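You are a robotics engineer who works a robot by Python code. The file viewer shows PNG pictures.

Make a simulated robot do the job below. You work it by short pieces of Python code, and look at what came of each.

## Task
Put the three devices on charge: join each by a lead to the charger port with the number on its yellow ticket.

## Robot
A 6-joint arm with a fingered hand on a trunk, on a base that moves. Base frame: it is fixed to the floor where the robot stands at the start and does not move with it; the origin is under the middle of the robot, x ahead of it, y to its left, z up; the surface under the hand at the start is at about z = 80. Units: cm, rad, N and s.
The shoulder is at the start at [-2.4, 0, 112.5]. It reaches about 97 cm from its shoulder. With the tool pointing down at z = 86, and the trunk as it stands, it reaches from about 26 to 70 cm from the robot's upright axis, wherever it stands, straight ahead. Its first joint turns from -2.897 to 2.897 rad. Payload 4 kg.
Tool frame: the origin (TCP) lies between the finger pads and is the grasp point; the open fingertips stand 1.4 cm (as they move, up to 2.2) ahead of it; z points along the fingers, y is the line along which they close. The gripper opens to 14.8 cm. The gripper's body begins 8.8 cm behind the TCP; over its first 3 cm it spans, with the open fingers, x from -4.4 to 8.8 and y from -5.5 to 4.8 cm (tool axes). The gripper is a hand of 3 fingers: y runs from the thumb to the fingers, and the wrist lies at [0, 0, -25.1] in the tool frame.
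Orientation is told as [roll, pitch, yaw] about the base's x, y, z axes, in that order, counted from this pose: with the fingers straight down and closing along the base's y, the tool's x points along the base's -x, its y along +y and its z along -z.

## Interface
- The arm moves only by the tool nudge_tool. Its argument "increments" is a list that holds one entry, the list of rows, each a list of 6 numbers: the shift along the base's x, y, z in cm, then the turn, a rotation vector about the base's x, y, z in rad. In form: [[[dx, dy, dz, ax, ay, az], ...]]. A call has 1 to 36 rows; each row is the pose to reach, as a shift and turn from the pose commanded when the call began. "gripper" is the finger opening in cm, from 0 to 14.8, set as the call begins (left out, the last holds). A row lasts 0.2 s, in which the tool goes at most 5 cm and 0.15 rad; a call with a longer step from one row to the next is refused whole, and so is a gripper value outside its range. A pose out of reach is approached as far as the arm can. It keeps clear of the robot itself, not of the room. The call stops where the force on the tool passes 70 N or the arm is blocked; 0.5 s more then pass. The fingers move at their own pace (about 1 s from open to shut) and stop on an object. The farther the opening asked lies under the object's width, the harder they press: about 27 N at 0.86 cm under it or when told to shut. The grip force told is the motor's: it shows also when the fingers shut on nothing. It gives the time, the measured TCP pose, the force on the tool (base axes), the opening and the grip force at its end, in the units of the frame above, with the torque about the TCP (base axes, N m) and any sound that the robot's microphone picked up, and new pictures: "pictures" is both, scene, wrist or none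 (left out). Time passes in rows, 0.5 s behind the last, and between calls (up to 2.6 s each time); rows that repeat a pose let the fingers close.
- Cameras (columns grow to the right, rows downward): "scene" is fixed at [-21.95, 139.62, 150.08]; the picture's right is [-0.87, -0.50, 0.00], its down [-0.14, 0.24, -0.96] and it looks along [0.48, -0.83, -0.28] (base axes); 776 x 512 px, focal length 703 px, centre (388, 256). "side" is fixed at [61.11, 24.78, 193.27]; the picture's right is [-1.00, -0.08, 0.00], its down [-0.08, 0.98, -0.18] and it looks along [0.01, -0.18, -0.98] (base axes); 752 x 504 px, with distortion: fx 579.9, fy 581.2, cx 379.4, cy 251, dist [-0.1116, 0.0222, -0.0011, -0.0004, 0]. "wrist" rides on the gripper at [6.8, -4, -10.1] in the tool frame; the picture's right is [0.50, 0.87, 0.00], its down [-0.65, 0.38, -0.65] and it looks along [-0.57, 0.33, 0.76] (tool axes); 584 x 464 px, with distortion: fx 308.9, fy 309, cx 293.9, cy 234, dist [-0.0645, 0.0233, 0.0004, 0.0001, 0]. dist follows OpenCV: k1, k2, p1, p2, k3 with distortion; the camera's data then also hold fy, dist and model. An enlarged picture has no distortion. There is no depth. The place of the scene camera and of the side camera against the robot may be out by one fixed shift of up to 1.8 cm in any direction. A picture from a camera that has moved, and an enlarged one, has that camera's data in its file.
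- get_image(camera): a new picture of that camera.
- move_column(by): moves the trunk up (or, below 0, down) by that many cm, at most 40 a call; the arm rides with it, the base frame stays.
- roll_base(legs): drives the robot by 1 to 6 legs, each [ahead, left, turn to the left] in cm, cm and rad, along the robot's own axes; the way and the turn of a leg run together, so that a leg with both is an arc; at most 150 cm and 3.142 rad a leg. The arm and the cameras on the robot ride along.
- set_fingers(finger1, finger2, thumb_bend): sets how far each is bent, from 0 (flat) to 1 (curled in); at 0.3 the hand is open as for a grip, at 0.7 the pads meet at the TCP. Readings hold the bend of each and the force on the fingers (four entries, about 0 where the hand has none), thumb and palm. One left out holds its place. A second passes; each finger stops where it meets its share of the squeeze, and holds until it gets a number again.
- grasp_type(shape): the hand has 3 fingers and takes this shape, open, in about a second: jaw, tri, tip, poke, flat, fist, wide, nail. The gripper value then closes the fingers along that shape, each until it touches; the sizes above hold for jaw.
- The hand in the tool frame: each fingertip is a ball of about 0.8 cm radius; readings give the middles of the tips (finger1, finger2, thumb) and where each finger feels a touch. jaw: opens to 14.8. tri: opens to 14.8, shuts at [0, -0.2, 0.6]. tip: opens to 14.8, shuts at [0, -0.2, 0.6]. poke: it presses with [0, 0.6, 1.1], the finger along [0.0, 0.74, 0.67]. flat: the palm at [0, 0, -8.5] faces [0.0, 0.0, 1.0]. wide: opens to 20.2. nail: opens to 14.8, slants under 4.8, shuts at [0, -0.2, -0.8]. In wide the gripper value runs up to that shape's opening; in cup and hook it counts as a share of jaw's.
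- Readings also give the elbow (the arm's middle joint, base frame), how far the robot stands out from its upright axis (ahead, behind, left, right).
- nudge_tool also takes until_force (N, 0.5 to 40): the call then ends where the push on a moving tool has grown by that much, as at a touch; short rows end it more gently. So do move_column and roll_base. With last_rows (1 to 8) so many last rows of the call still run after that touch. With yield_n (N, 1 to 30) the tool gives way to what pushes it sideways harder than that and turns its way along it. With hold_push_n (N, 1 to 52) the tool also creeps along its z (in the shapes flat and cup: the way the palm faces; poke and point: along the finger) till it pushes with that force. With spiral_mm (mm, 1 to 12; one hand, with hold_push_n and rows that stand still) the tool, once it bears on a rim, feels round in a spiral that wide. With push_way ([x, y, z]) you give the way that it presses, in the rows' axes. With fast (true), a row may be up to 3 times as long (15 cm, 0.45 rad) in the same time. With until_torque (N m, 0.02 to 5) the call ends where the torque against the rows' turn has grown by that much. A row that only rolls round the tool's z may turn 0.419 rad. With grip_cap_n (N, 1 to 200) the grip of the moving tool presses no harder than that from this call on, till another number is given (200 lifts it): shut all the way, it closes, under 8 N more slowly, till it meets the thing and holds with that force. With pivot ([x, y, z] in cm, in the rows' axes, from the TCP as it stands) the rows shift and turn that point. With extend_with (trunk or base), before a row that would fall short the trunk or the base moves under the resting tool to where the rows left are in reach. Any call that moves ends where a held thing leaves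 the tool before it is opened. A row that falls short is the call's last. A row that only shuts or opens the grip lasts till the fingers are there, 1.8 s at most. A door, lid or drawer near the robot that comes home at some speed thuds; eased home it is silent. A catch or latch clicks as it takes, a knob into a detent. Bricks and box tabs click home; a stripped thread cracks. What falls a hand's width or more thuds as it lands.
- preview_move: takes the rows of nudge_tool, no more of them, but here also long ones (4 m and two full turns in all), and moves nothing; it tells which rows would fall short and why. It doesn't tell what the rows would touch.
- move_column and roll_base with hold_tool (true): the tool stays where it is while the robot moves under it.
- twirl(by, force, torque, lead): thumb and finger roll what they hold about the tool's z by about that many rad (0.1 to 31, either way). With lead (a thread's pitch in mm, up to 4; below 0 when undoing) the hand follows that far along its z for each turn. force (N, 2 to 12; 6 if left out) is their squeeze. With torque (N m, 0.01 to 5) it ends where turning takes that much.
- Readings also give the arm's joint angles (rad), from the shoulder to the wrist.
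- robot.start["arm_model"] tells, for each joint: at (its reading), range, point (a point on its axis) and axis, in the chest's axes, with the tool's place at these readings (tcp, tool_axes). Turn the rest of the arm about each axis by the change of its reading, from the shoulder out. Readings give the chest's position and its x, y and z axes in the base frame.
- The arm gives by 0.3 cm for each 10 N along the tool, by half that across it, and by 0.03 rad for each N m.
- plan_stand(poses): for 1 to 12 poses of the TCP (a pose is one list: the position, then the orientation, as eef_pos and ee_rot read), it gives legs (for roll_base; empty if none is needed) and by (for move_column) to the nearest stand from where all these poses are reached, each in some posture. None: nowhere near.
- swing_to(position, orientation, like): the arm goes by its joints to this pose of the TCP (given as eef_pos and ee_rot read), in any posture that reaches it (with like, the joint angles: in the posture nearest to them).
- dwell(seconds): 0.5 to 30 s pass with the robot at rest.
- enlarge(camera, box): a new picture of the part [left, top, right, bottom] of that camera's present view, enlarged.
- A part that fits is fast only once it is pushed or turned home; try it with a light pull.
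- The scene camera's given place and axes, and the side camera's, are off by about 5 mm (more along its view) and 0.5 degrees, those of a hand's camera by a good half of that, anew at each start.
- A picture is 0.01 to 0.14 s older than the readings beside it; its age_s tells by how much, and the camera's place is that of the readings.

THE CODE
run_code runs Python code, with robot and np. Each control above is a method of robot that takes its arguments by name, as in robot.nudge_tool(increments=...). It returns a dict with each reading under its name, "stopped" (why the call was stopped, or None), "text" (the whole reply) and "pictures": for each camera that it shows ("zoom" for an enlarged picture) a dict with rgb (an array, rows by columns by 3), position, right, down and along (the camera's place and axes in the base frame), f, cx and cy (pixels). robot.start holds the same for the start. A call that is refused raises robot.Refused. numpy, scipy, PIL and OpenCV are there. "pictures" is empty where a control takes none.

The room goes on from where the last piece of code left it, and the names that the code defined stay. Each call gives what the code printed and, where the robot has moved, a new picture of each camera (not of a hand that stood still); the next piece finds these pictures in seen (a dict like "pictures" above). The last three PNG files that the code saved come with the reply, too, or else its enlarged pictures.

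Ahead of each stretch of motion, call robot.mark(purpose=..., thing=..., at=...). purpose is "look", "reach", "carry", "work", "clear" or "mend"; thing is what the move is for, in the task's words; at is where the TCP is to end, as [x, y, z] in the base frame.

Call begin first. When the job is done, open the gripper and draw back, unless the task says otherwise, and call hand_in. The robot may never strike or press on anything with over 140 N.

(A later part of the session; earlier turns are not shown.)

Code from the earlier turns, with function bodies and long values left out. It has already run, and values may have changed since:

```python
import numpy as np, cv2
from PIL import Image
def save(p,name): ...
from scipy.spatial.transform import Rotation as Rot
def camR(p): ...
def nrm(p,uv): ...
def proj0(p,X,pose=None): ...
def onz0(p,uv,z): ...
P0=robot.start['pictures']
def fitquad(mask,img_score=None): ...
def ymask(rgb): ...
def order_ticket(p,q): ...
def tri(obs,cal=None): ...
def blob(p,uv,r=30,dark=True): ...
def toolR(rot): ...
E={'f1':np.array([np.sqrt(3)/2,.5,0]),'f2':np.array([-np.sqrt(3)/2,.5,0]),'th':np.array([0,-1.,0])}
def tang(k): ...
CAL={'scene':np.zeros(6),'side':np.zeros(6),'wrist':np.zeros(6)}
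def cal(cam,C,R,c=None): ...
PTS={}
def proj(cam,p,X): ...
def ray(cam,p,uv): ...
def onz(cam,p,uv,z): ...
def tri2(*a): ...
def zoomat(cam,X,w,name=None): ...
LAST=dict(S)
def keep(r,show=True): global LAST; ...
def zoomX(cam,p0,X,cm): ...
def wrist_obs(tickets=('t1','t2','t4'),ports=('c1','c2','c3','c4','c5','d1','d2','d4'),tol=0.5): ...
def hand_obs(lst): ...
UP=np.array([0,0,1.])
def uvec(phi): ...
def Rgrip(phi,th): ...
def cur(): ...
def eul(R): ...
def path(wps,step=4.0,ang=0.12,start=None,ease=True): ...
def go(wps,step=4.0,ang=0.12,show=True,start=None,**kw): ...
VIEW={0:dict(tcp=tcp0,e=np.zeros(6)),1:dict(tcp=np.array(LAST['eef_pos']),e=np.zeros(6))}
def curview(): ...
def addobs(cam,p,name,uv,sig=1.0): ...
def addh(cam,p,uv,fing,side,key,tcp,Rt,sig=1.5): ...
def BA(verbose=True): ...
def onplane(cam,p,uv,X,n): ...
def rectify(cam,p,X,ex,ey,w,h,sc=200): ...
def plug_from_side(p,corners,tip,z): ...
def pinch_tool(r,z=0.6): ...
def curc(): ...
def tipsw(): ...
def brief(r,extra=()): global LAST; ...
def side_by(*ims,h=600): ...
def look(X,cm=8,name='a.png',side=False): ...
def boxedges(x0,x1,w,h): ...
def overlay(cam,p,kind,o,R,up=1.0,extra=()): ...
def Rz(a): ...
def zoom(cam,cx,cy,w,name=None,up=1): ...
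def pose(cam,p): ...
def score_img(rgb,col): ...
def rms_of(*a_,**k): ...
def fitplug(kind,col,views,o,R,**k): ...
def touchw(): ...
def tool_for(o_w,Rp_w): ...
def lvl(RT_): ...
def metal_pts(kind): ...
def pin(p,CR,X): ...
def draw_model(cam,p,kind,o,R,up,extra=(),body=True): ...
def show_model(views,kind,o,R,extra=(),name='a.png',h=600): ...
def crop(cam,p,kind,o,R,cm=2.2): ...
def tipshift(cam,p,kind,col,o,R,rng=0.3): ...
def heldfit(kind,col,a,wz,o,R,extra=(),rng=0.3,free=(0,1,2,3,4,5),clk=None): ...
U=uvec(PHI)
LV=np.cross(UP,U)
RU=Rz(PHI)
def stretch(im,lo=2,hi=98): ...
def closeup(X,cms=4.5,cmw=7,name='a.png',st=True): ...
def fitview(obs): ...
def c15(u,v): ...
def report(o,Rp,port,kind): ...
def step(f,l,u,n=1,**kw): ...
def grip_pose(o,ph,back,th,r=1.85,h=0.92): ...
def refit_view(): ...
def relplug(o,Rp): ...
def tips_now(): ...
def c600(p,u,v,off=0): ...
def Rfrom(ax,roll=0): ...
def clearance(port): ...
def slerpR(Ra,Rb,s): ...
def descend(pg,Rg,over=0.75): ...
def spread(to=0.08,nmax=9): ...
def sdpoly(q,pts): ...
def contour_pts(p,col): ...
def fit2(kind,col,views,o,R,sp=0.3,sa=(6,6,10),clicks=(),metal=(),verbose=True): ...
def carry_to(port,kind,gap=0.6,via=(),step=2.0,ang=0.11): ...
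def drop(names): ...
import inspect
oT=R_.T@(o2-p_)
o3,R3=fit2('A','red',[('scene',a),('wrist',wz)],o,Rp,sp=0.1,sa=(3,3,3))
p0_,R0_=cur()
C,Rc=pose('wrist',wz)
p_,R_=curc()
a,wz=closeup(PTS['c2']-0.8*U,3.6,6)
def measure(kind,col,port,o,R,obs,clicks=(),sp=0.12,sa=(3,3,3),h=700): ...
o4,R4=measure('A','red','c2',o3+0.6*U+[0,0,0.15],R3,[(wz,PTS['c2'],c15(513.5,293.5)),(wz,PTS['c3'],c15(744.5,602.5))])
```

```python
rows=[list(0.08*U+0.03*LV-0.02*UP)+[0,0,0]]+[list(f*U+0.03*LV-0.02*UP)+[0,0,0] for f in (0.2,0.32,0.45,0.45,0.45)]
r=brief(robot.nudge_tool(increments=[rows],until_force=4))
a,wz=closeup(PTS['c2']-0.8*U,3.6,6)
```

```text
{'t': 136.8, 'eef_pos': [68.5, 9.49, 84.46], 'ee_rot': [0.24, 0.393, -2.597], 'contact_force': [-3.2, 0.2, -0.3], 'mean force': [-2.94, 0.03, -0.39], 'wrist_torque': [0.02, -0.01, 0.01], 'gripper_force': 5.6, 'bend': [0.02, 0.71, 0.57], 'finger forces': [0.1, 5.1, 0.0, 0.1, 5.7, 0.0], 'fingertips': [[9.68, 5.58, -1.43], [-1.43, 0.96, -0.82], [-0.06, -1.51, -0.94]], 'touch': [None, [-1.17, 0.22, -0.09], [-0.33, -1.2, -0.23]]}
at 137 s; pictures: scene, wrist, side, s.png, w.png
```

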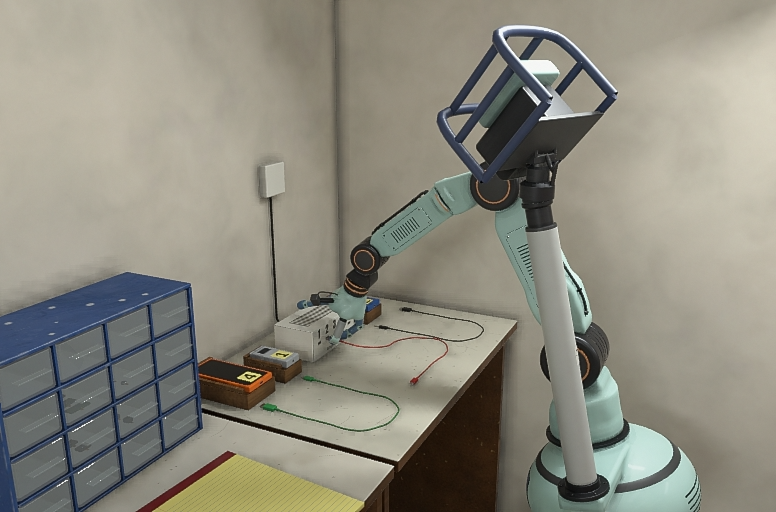

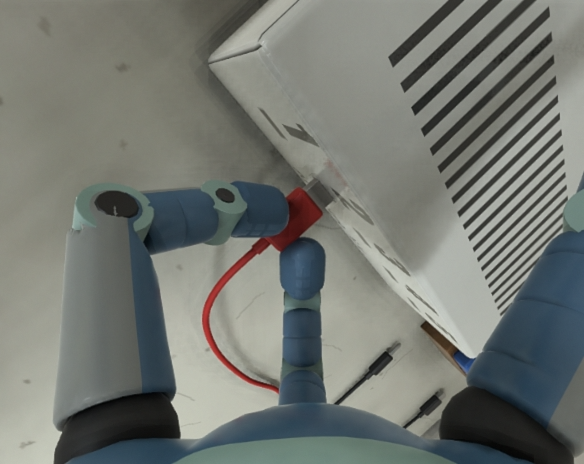

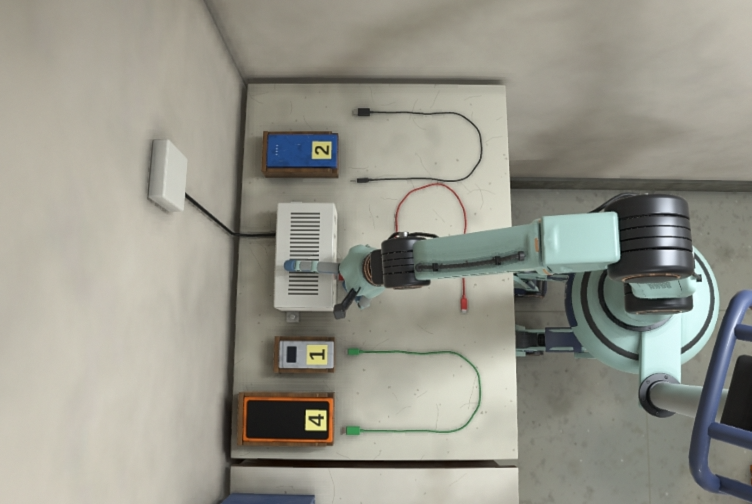

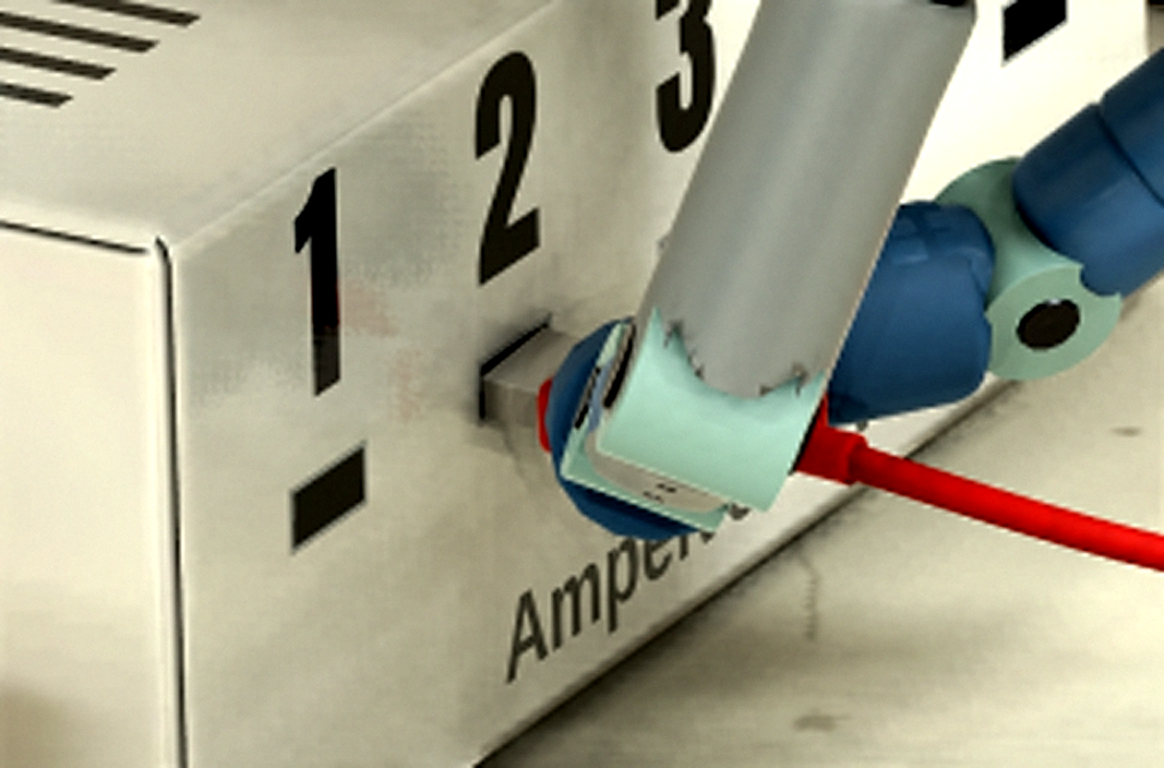

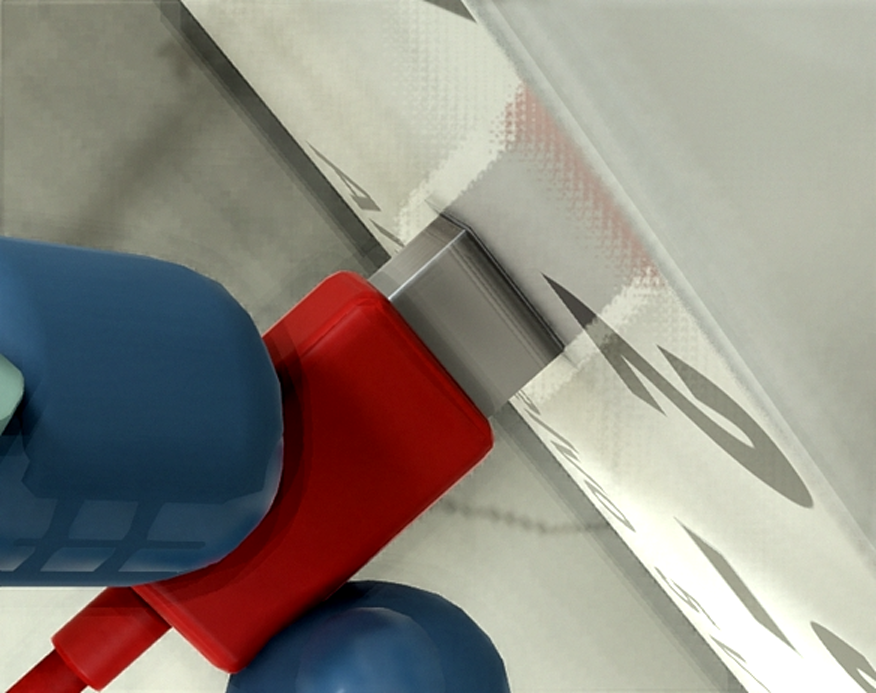

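```python
o5,R5=measure('A','red','c2',o4+0.33*U,R4,[(wz,PTS['c3'],c15(737,585))],clicks=[('scene',a,(-3.3,0,0),c15(856,458))],sa=(4,5,4))
Image.fromarray(cv2.resize(stretch(zoomX('scene',P0['scene'],PTS['c2']-0.3*U,2)['rgb'][156:356,260:520]),None,fx=4,fy=4,interpolation=cv2.INTER_CUBIC)).save('s.png')
```

```text
view e [ 0.151  0.011  0.027 -0.    -0.     0.   ] res [ 0.003 -0.002]
plug o [69.269  9.655 84.129] rpy [-1.9 -2.2  3.5] sd [0.01 0.04 0.05] [3.2 1.5 1.1] n,rms [(6, 0.026), (96, 0.005)] clk [ 0. -0.]
tip rel. port (ahead,left,up) [ 0.205 -0.    -0.009] angles rel [-1.9 -2.2 -0.8]
at 137 s; pictures: a.png, s.png
```

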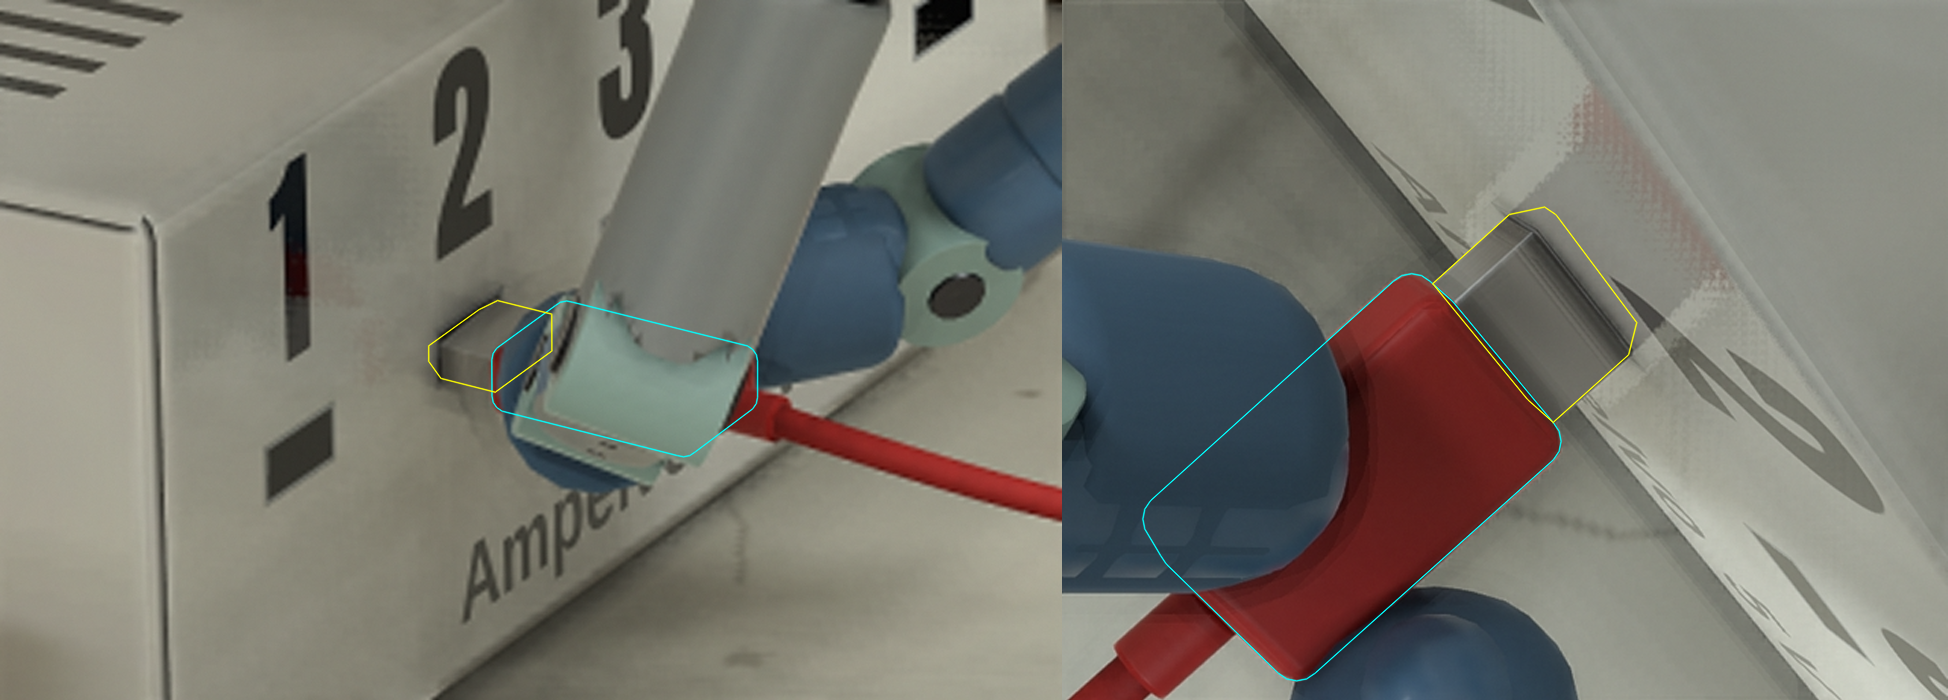

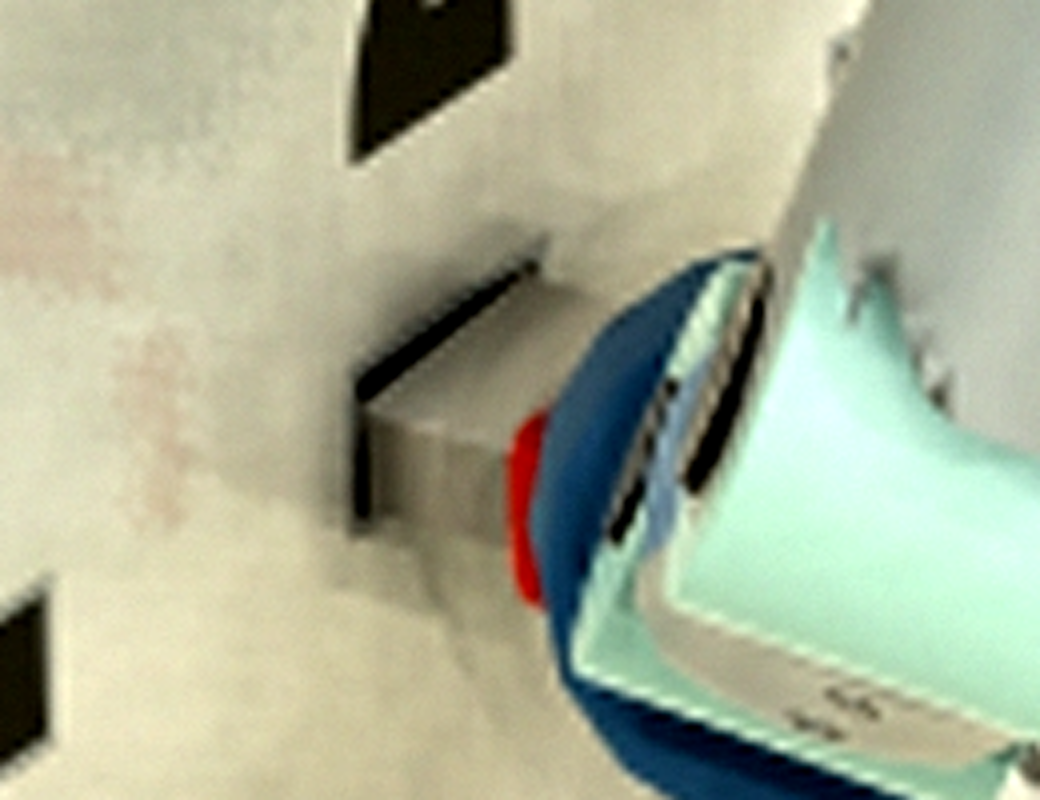

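```python
rows=[list(f*U+0.05*UP)+[0,0,0] for f in (0.1,0.2,0.3,0.4,0.4,0.4)]
r=brief(robot.nudge_tool(increments=[rows],until_force=5))
a,wz=closeup(PTS['c2']-0.8*U,3.6,6)
```

```text
{'t': 138.2, 'eef_pos': [68.95, 9.66, 84.55], 'ee_rot': [0.24, 0.393, -2.597], 'contact_force': [-0.4, -0.4, -0.4], 'mean force': [-1.51, -0.19, 0.1], 'wrist_torque': [-0.02, 0.0, 0.03], 'gripper_force': 3.9, 'bend': [0.02, 0.72, 0.57], 'finger forces': [0.1, 4.5, 0.1, 0.0, 4.3, 0.0], 'fingertips': [[9.68, 5.58, -1.43], [-1.3, 0.87, -0.85], [-0.06, -1.51, -0.94]], 'touch': [None, [-1.15, 0.17, -0.17], [-0.35, -1.32, -0.04]]}
at 139 s; pictures: scene, wrist, side, s.png, w.png
```

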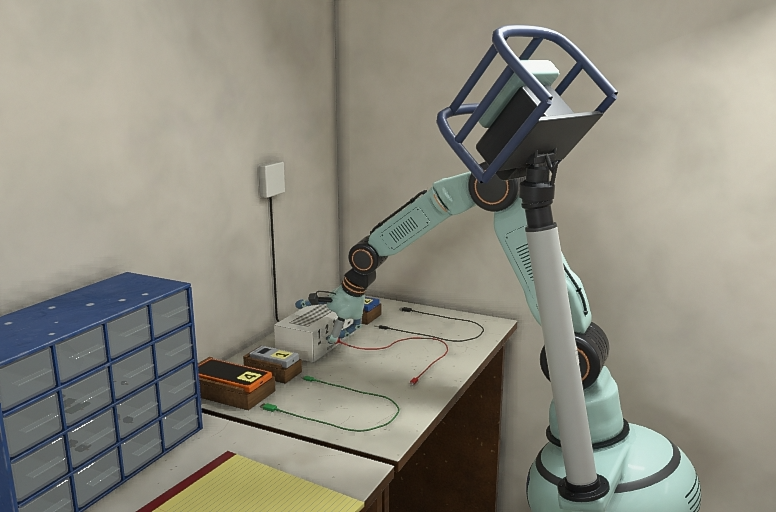

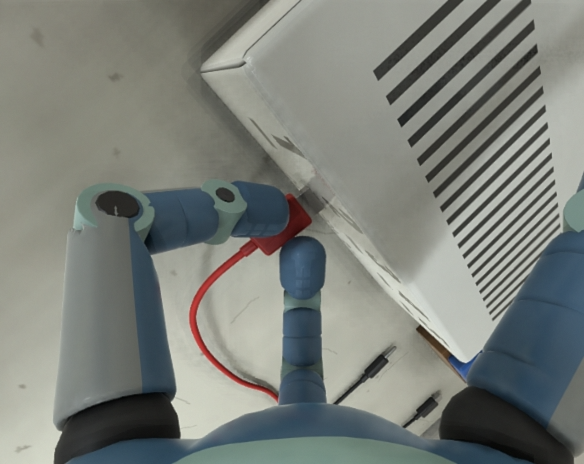

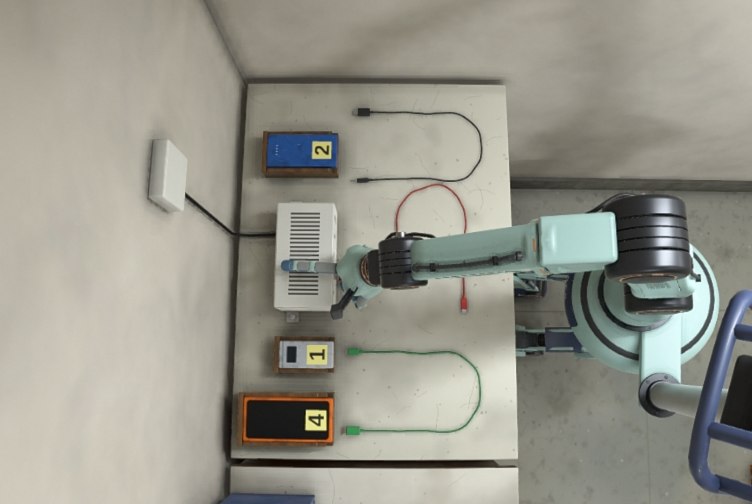

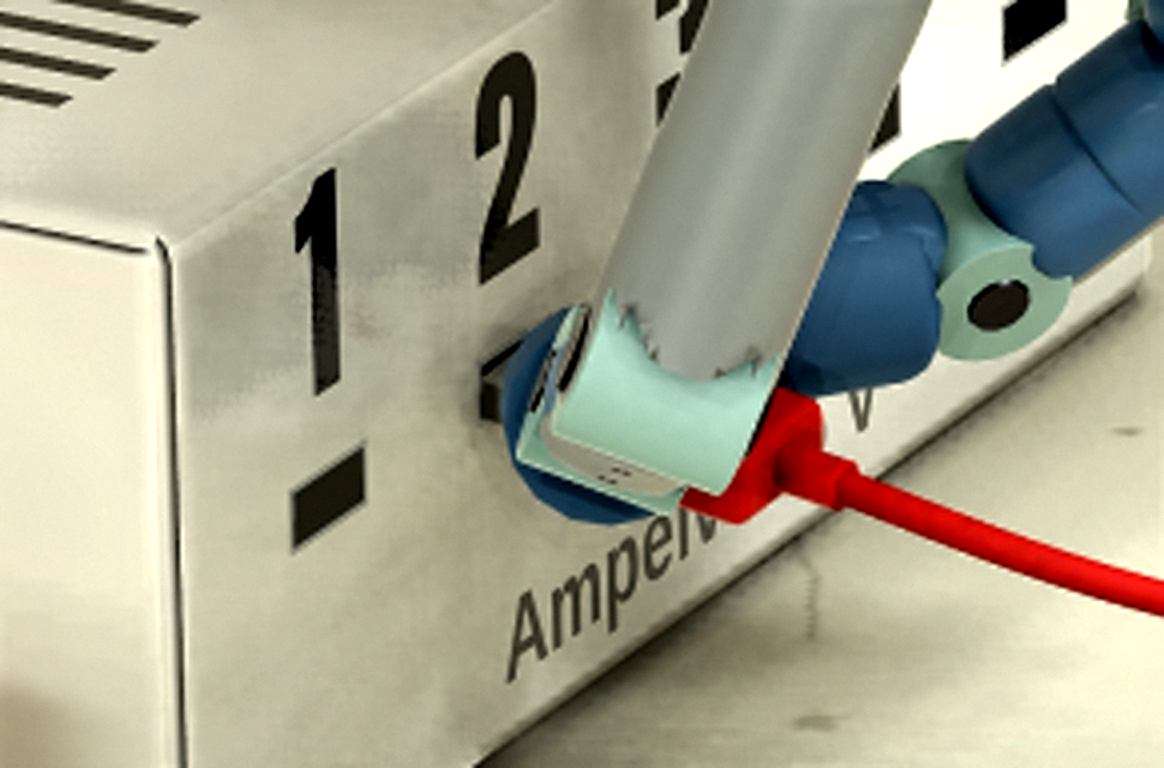

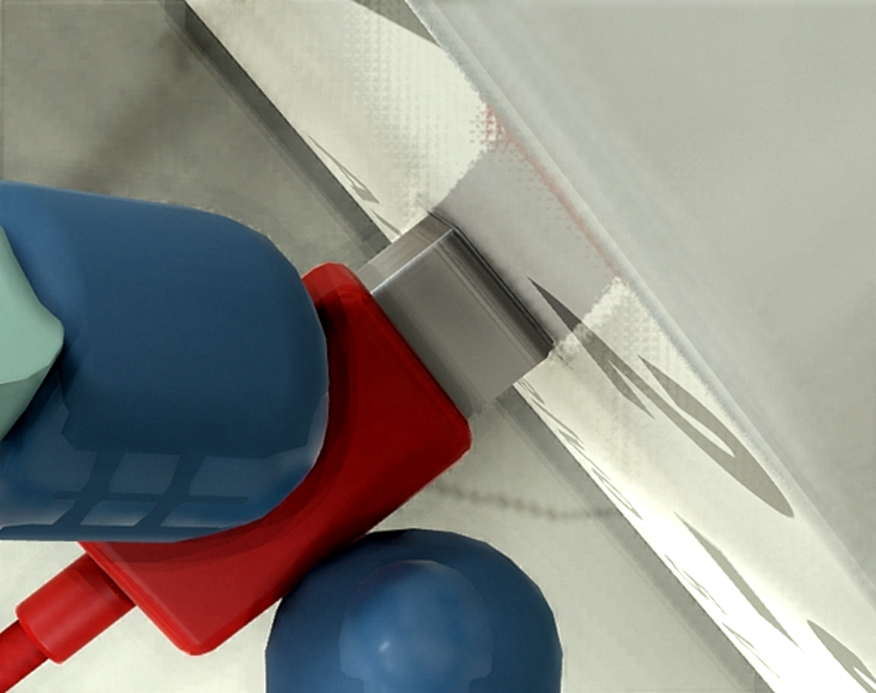

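```python
o6,R6=measure('A','red','c2',o5+[0,0,-0.08],R5@Rot.from_euler('y',-6,degrees=True).as_matrix(),[(wz,PTS['c3'],c15(733,582))],clicks=[('scene',a,(-3.3,0,0),c15(845,487))],sa=(6,6,6),sp=0.2)
print(relplug(o6,R6))
print(E)
print(robot.start['text'])
```

```text
view e [ 0.238 -0.01   0.057 -0.    -0.     0.   ] res [ 0.005 -0.003]
plug o [69.266  9.715 84.118] rpy [-4.8 -6.3  1.1] sd [0.01 0.03 0.05] [2.5 1.8 1.1] n,rms [(38, 0.011), (88, 0.005)] clk [-0. -0.]
tip rel. port (ahead,left,up) [0.2   0.023 0.044] angles rel [-4.8 -6.3 -3.2]
[[ 9.983 -0.969  5.584]
 [-1.027 -1.505  0.94 ]
 [-1.044  1.167  1.201]]
{'f1': array([0.866, 0.5  , 0.   ]), 'f2': array([-0.866,  0.5  ,  0.   ]), 'th': array([ 0., -1.,  0.])}
t: 0.0
eef_pos: [34.2, -5.5, 131.09]
ee_rot: [-0.001, 0.0, -0.001]
contact_force: [0.1, 0.7, 0.4]
wrist_torque: [0.01, 0.0, 0.01]
gripper_width: 14.8
gripper_force: 0.0
shape: jaw
bend: [0.3, 0.3, 0.3]
finger forces: [0.0, 0.0, 0.0, 0.0, 0.1, 0.0]
fingertips: [[6.99, 4.17, 0.53], [-7.13, 4.09, 0.64], [0.05, -8.21, 0.6]]
joint angles: [0.178, -0.161, 0.0, 1.536, 0.024, 1.635, -1.747]
elbow: [0.45, 0.02, 150.18]
trunk travel left (down, up): [-27.5, 4.2]
robot x, y, heading: [-0.29, 0.08, -0.003]
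stands out: [42.4, 27.8, 35.2, 26.0]
chest position: [-5.34, 0.06, 112.96]
chest axes: [[0.9912, 0.0, -0.1322], [0.0, 1.0, 0.0], [0.1322, 0.0, 0.9912]]
at 139 s; pictures: a.png
```

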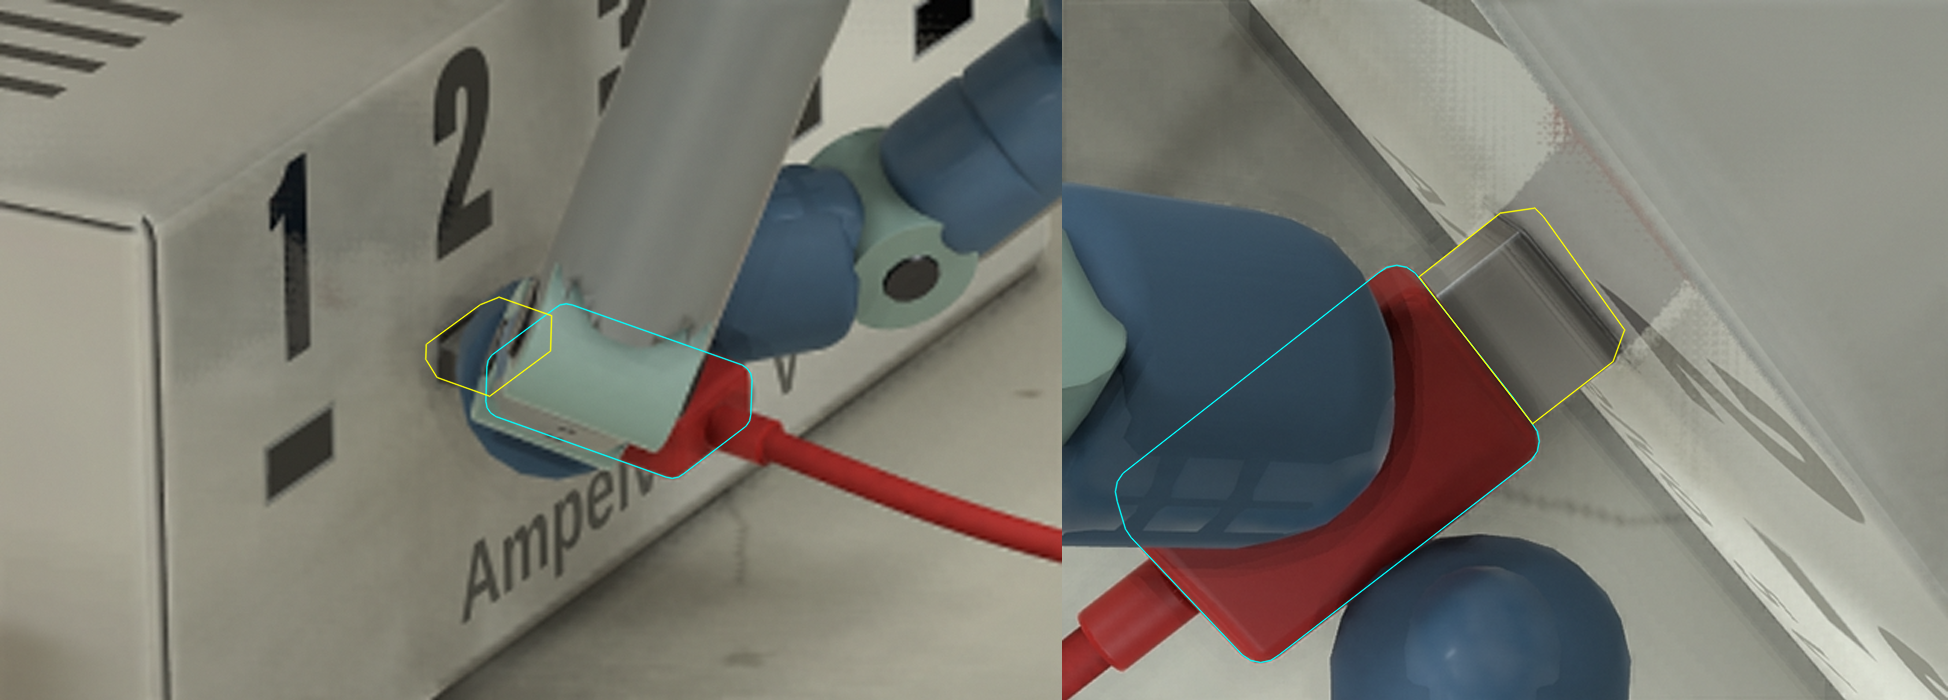

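```python
def toolfromcam(p):
    C,Rc=pose('wrist',p); 
    # raw camera -> tool by the nominal mount, then the same correction as the view
    Rraw=camR(p); Craw=np.array(p['position'],float)
    Rm=np.array([[0.5,0.866,0],[-0.654,0.378,-0.655],[-0.567,0.327,0.756]]).T
    _,Rt=cur()
    pt=Craw-Rt@np.array([6.8,-4.0,-10.1])
    k=curview(); e=VIEW[k]['e']; d=Rot.from_rotvec(e[3:]).as_matrix()
    return VIEW[k]['tcp']+e[:3]+d@(pt-VIEW[k]['tcp']),d@Rt
print(CAL)
pt,Rt=toolfromcam(wz); print(pt,curc()[0])
tips=pt+np.array(LAST['fingertips'])@Rt.T
print((tips-o6)@R6)
tch=pt+np.array(LAST['touch'][1:])@Rt.T
print('touch in plug frame',(tch-o6)@R6)
w0=robot.get_image(camera='wrist')['pictures']['wrist']; wb=zoomX('wrist',w0,tips[1:].mean(0),8); ab=zoomX('scene',P0['scene'],tips[1:].mean(0),4)
ims=[]
for cam,p in (('scene',ab),('wrist',wb)):
    im=draw_model(cam,p,'A',o6,R6,1.5,())
    for X in tips[1:]:
        q,d=pin(p,pose(cam,p),X[None]); c=(q[0]+0.5)*1.5-0.5
        cv2.circle(im,tuple(int(v) for v in c),int(0.8*p['f']/d*1.5),(255,0,255),1); cv2.circle(im,tuple(int(v) for v in c),3,(255,0,255),-1)
    for X in tch:
        q,d=pin(p,pose(cam,p),X[None]); c=(q[0]+0.5)*1.5-0.5; cv2.circle(im,tuple(int(v) for v in c),4,(0,255,0),-1)
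    ims.append(im)
Image.fromarray(ims[0]).save('s.png'); Image.fromarray(ims[1]).save('w.png')
```

```text
{'scene': array([-0.253, -0.651,  0.881,  0.002, -0.004, -0.006]), 'side': array([-0.512, -0.543,  1.225,  0.003,  0.003, -0.001]), 'wrist': array([-0.309,  0.228, -0.264,  0.001, -0.004,  0.   ])}
[69.084  9.737 84.649] [69.188  9.65  84.607]
[[ 9.886 -0.885  5.644]
 [-1.124 -1.421  1.   ]
 [-1.142  1.251  1.261]]
touch in plug frame [[-1.069 -0.687  0.343]
 [-0.996  1.008  0.339]]
at 139 s; pictures: s.png, w.png
```

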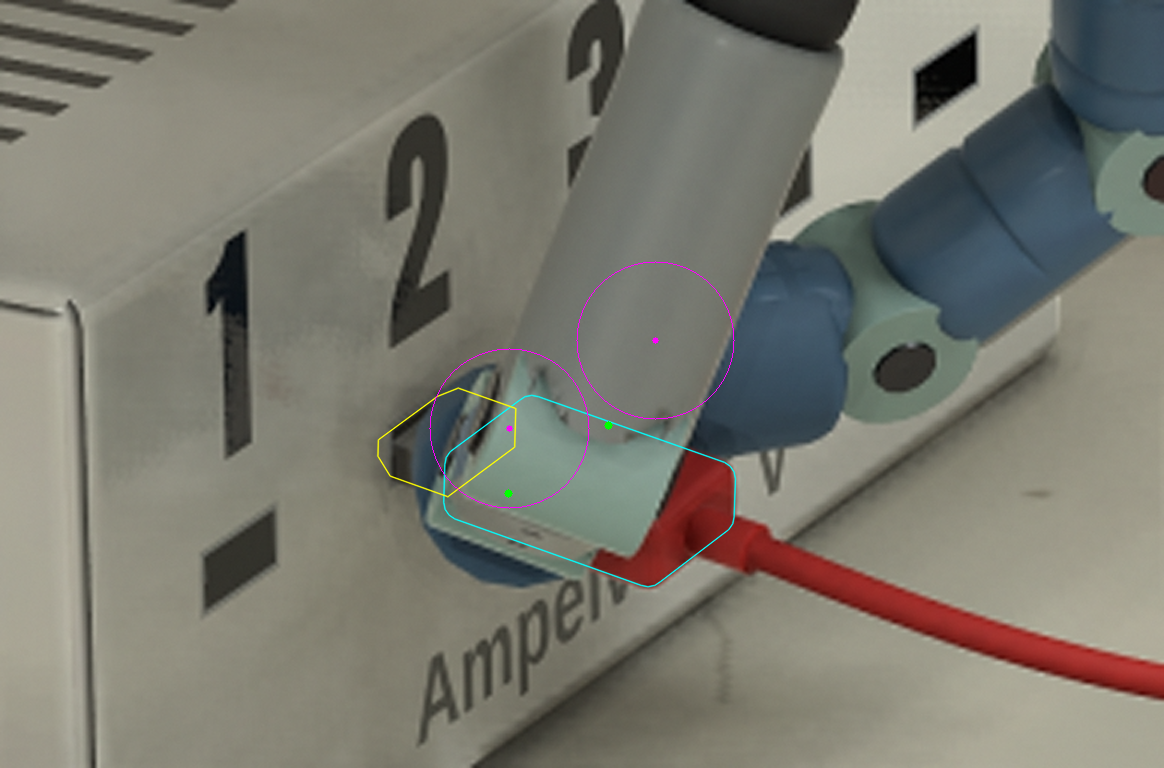

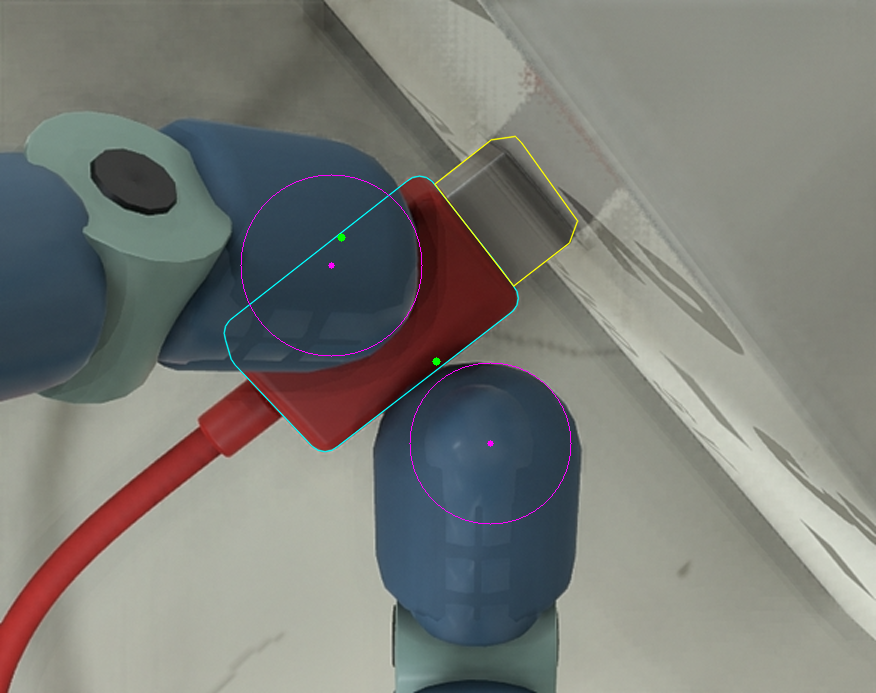

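```python
robot.mark(purpose='mend',thing='red lead: square the big plug in charger port 2',at=list(np.array(LAST['eef_pos'])+0.2*U+0.3*UP))
rows=[list(f*U+l*LV+u*UP)+[0,0,0] for f,l,u in ((0,-0.04,0.1),(0.03,-0.08,0.2),(0.1,-0.1,0.28),(0.2,-0.1,0.3),(0.2,-0.1,0.3),(0.2,-0.1,0.3))]
r=brief(robot.nudge_tool(increments=[rows],until_force=3))
a,wz=closeup(PTS['c2']-1.2*U,3.6,6.5)
```

```text
{'t': 140.5, 'eef_pos': [69.16, 9.64, 84.75], 'ee_rot': [0.24, 0.393, -2.597], 'contact_force': [0.4, -1.0, 0.5], 'mean force': [-0.48, -0.11, -0.19], 'wrist_torque': [0.0, 0.0, -0.02], 'gripper_force': 0.1, 'bend': [0.02, 0.75, 0.98], 'finger forces': [0.0, 0.1, 0.0, 0.0, 0.0, 0.0], 'fingertips': [[9.68, 5.58, -1.43], [-1.0, 0.48, -1.19], [0.0, -1.2, -1.05]], 'stopped': 'stopped in row 6: the held thing left the tool; the commanded pose is now the measured one'}
  >> stopped in row 6: the held thing left the tool; the commanded pose is now the measured one
at 141 s; pictures: scene, wrist, side, s.png, w.png
```

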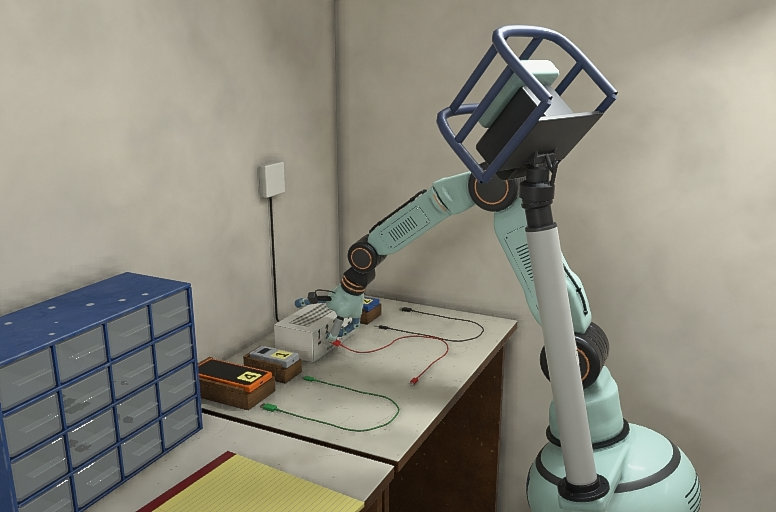

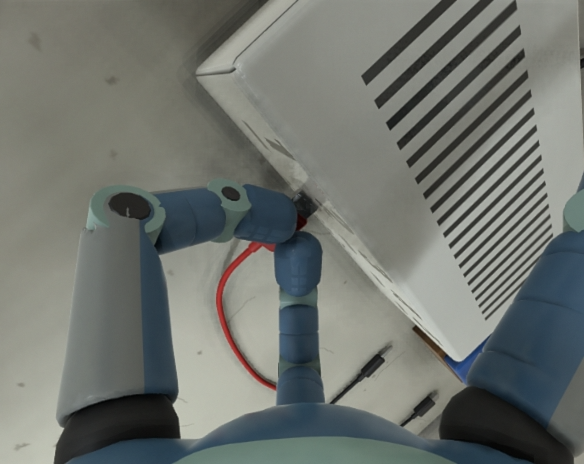

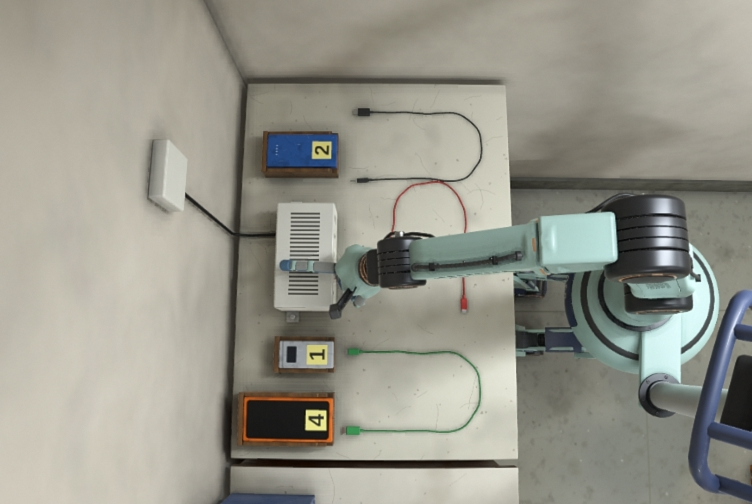

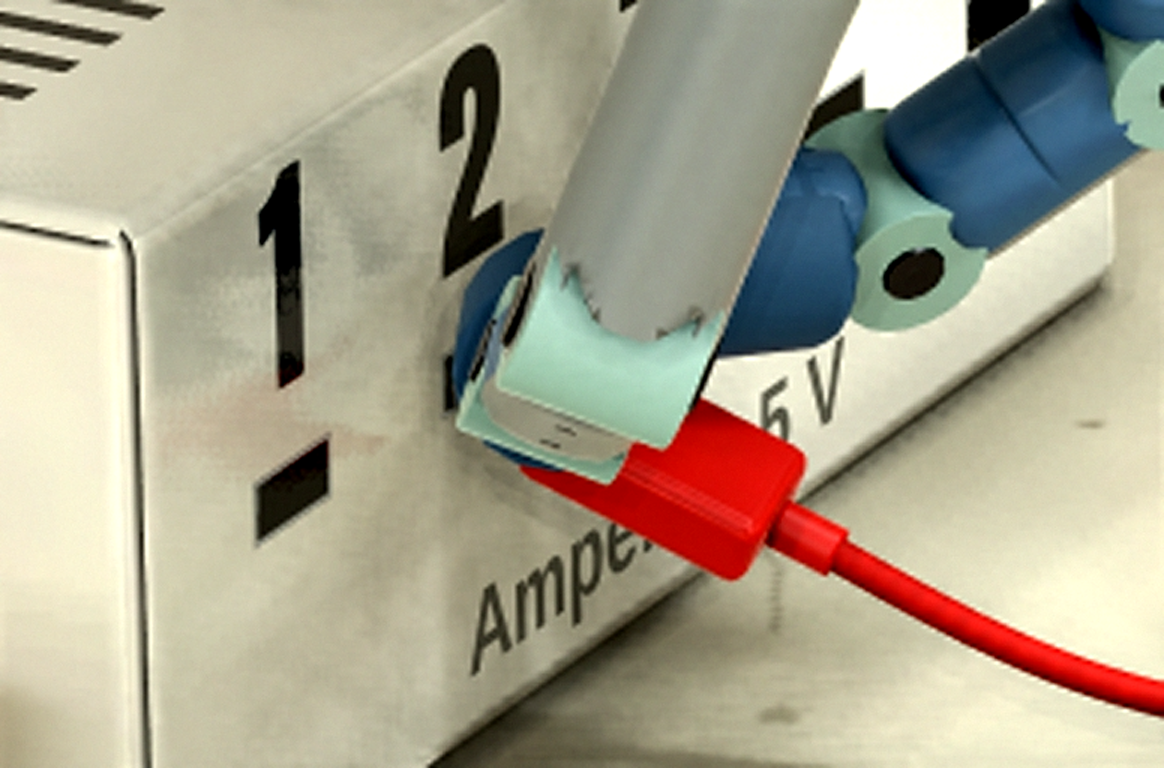

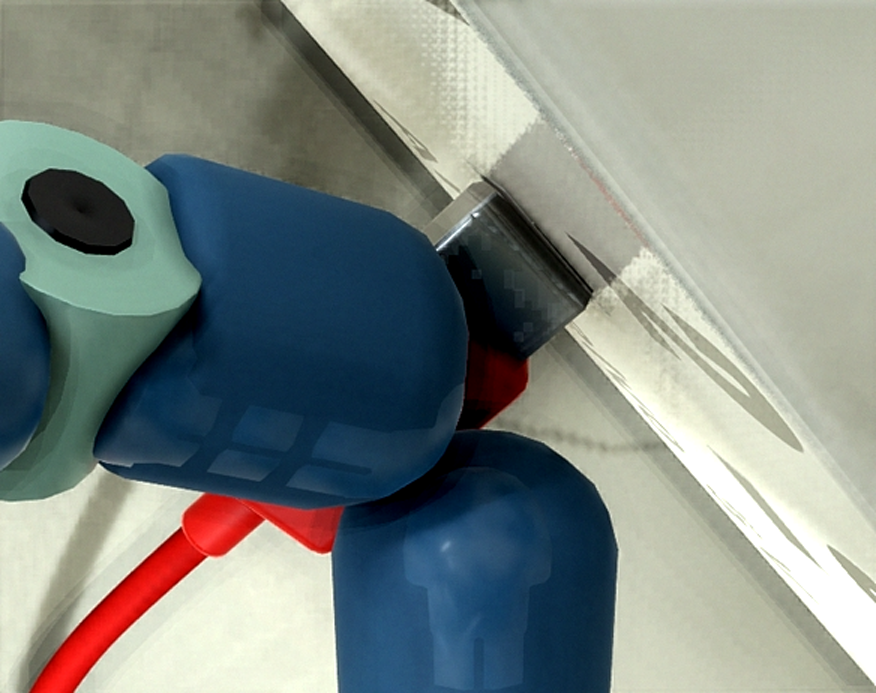

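```python
print(LAST['text'])
o7,R7=measure('A','red','c2',o6+[0,0,-0.15],RU@Rot.from_euler('y',-16,degrees=True).as_matrix(),[(wz,PTS['c2']+0.66*LV+0.0*UP,c15(487,180))],clicks=[('scene',a,(-3.3,0,0),c15(836,552)),('wrist',wz,(-3.3,0,0),c15(202,536))],sa=(6,6,6),sp=0.2)
```

```text
t: 140.5
eef_pos: [69.16, 9.64, 84.75]
ee_rot: [0.24, 0.393, -2.597]
contact_force: [0.4, -1.0, 0.5]
mean force: [-0.48, -0.11, -0.19]
wrist_torque: [0.0, 0.0, -0.02]
gripper_width: 10.34
gripper_force: 0.1
shape: fingers
bend: [0.02, 0.75, 0.98]
finger forces: [0.0, 0.1, 0.0, 0.0, 0.0, 0.0]
fingertips: [[9.68, 5.58, -1.43], [-1.0, 0.48, -1.19], [0.0, -1.2, -1.05]]
joint angles: [-0.07, 0.159, 0.0, 1.845, -0.124, 0.456, 1.236]
elbow: [28.48, 7.75, 125.65]
joints allow a turn about the tool's z of: [1.745, -4.189]
trunk travel left (down, up): [-7.6, 24.1]
robot x, y, heading: [13.65, 6.56, -0.003]
stands out: [66.1, 31.7, 35.2, 26.0]
chest position: [8.08, 7.17, 92.93]
chest axes: [[0.9741, -0.003, -0.226], [0.0031, 1.0, 0.0], [0.226, -0.0007, 0.9741]]
stopped in row 6: the held thing left the tool; the commanded pose is now the measured one
view e [ 0.105 -0.05   0.043  0.    -0.    -0.   ] res [ 0.003 -0.   ]
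plug o [69.279  9.495 83.82 ] rpy [-10.4 -23.8  17.5] sd [0.01 0.02 0.02] [1.8 0.7 0.8] n,rms [(121, 0.006), (34, 0.012)] clk [-0.   -0.    0.   -0.01]
tip rel. port (ahead,left,up) [0.105 0.04  0.011] angles rel [-10.4 -23.8  13.2]
at 141 s; pictures: a.png
```

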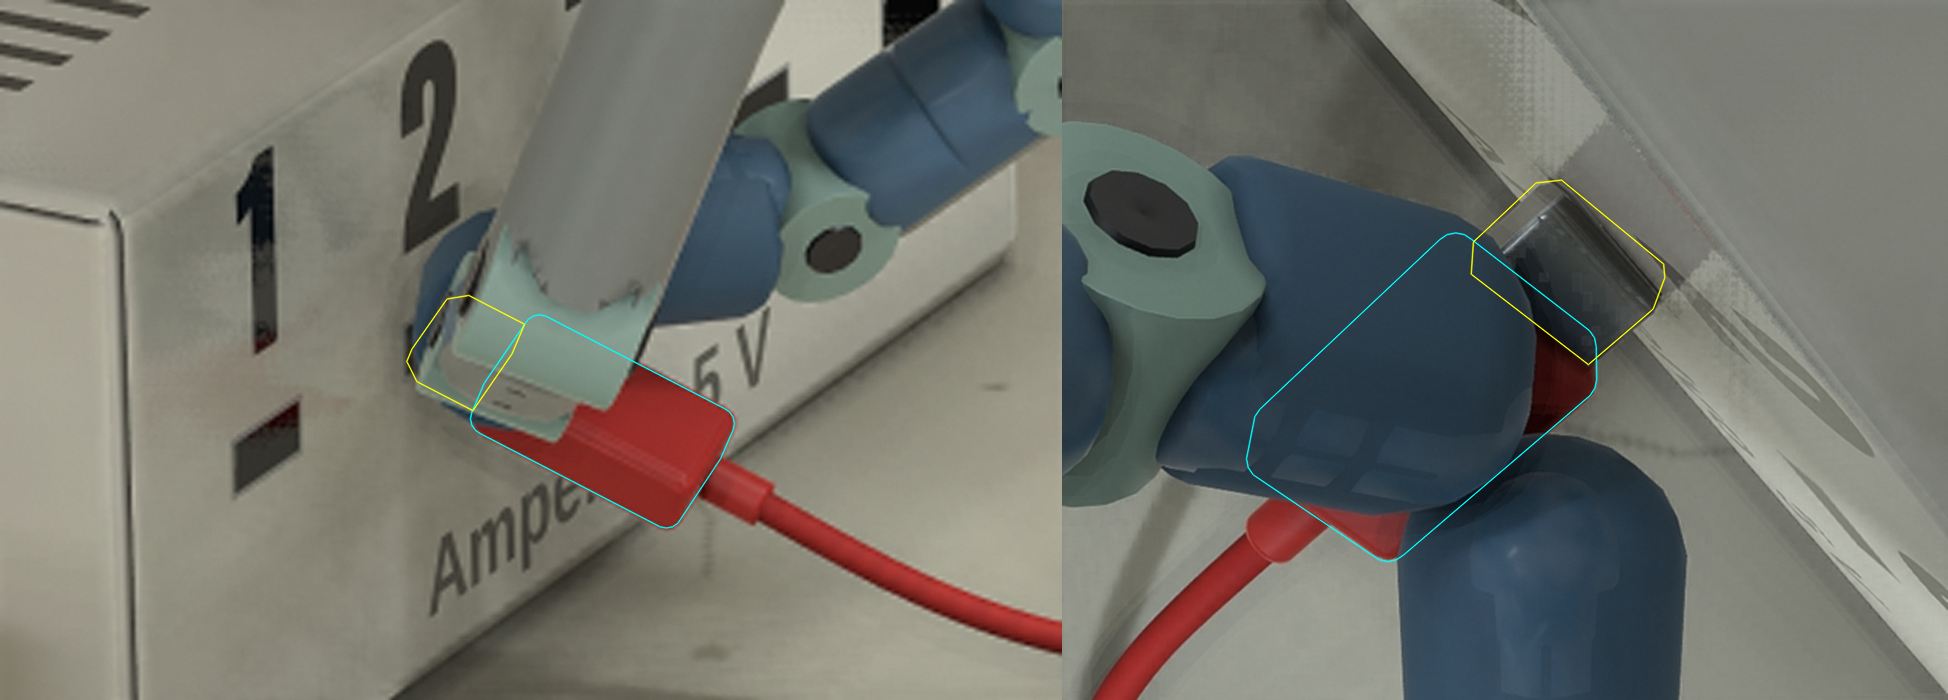

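```python
def jaw_pose(o,Rp,th,back=1.95,dz=-0.15,r=1.85):
    R=Rp@Rgrip(0,th); t=o+Rp@np.array([-back,0,dz])
    return t-R@pinch_tool(r,0.6),R
pj,Rj=jaw_pose(o7,R7,np.radians(18))
p_,R_=curc()
pre=pj-Rj[:,2]*2.6
print(p_,pj,pre,eul(Rj),np.degrees(Rot.from_matrix(Rj@R_.T).magnitude()))
rows=path([(p_+[-0.4,0,1.2],R_),(pre,Rj)],step=0.8,ang=0.08,start=(p_,R_))
print(len(rows),robot.preview_move(increments=[rows])['text'])
for row in rows:
    R=Rot.from_rotvec(row[3:]).as_matrix()@R_; t=p_+row[:3]+np.array(LAST['fingertips'])@R.T
    print(np.round((t[1:]-o7)@R7,1).tolist(), np.round((t[0]-PTS['c2'])@RU,1))
```

```text
[69.265  9.59  84.793] [67.878  9.187 83.948] [66.106  9.096 85.849] [ 0.575  0.513 -2.168] 24.52029733569758
10 every row is in reach
fingertips at the last pose, as now bent (base frame): [[72.8, 12.2, 94.3], [64.9, 8.1, 86.5], [64.6, 9.9, 86.1]]
[[-0.4, -0.8, 2.3], [0.2, 1.0, 2.2]] [ 8.6 -1.   7.1]
[[-0.3, -0.9, 2.9], [0.3, 1.0, 2.8]] [ 8.5 -1.   7.7]
[[-0.6, -0.9, 3.4], [0.0, 1.0, 3.3]] [ 8.  -0.9  8.1]
[[-1.1, -0.8, 3.6], [-0.6, 1.1, 3.5]] [ 7.1 -0.4  8.5]
[[-1.6, -0.8, 3.7], [-1.1, 1.1, 3.7]] [6.3 0.2 8.9]
[[-1.9, -0.8, 3.8], [-1.6, 1.1, 3.8]] [5.6 0.7 9.3]
[[-2.3, -0.9, 3.9], [-2.1, 1.1, 3.9]] [4.8 1.2 9.6]
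[[-2.7, -0.9, 4.0], [-2.5, 1.1, 3.9]] [4.  1.7 9.9]
[[-2.9, -0.9, 4.1], [-2.8, 1.0, 4.0]] [ 3.4  2.1 10.1]
[[-3.0, -0.9, 4.1], [-3.0, 1.0, 4.0]] [ 3.1  2.2 10.1]
at 141 s; pictures: scene, wrist, side
```

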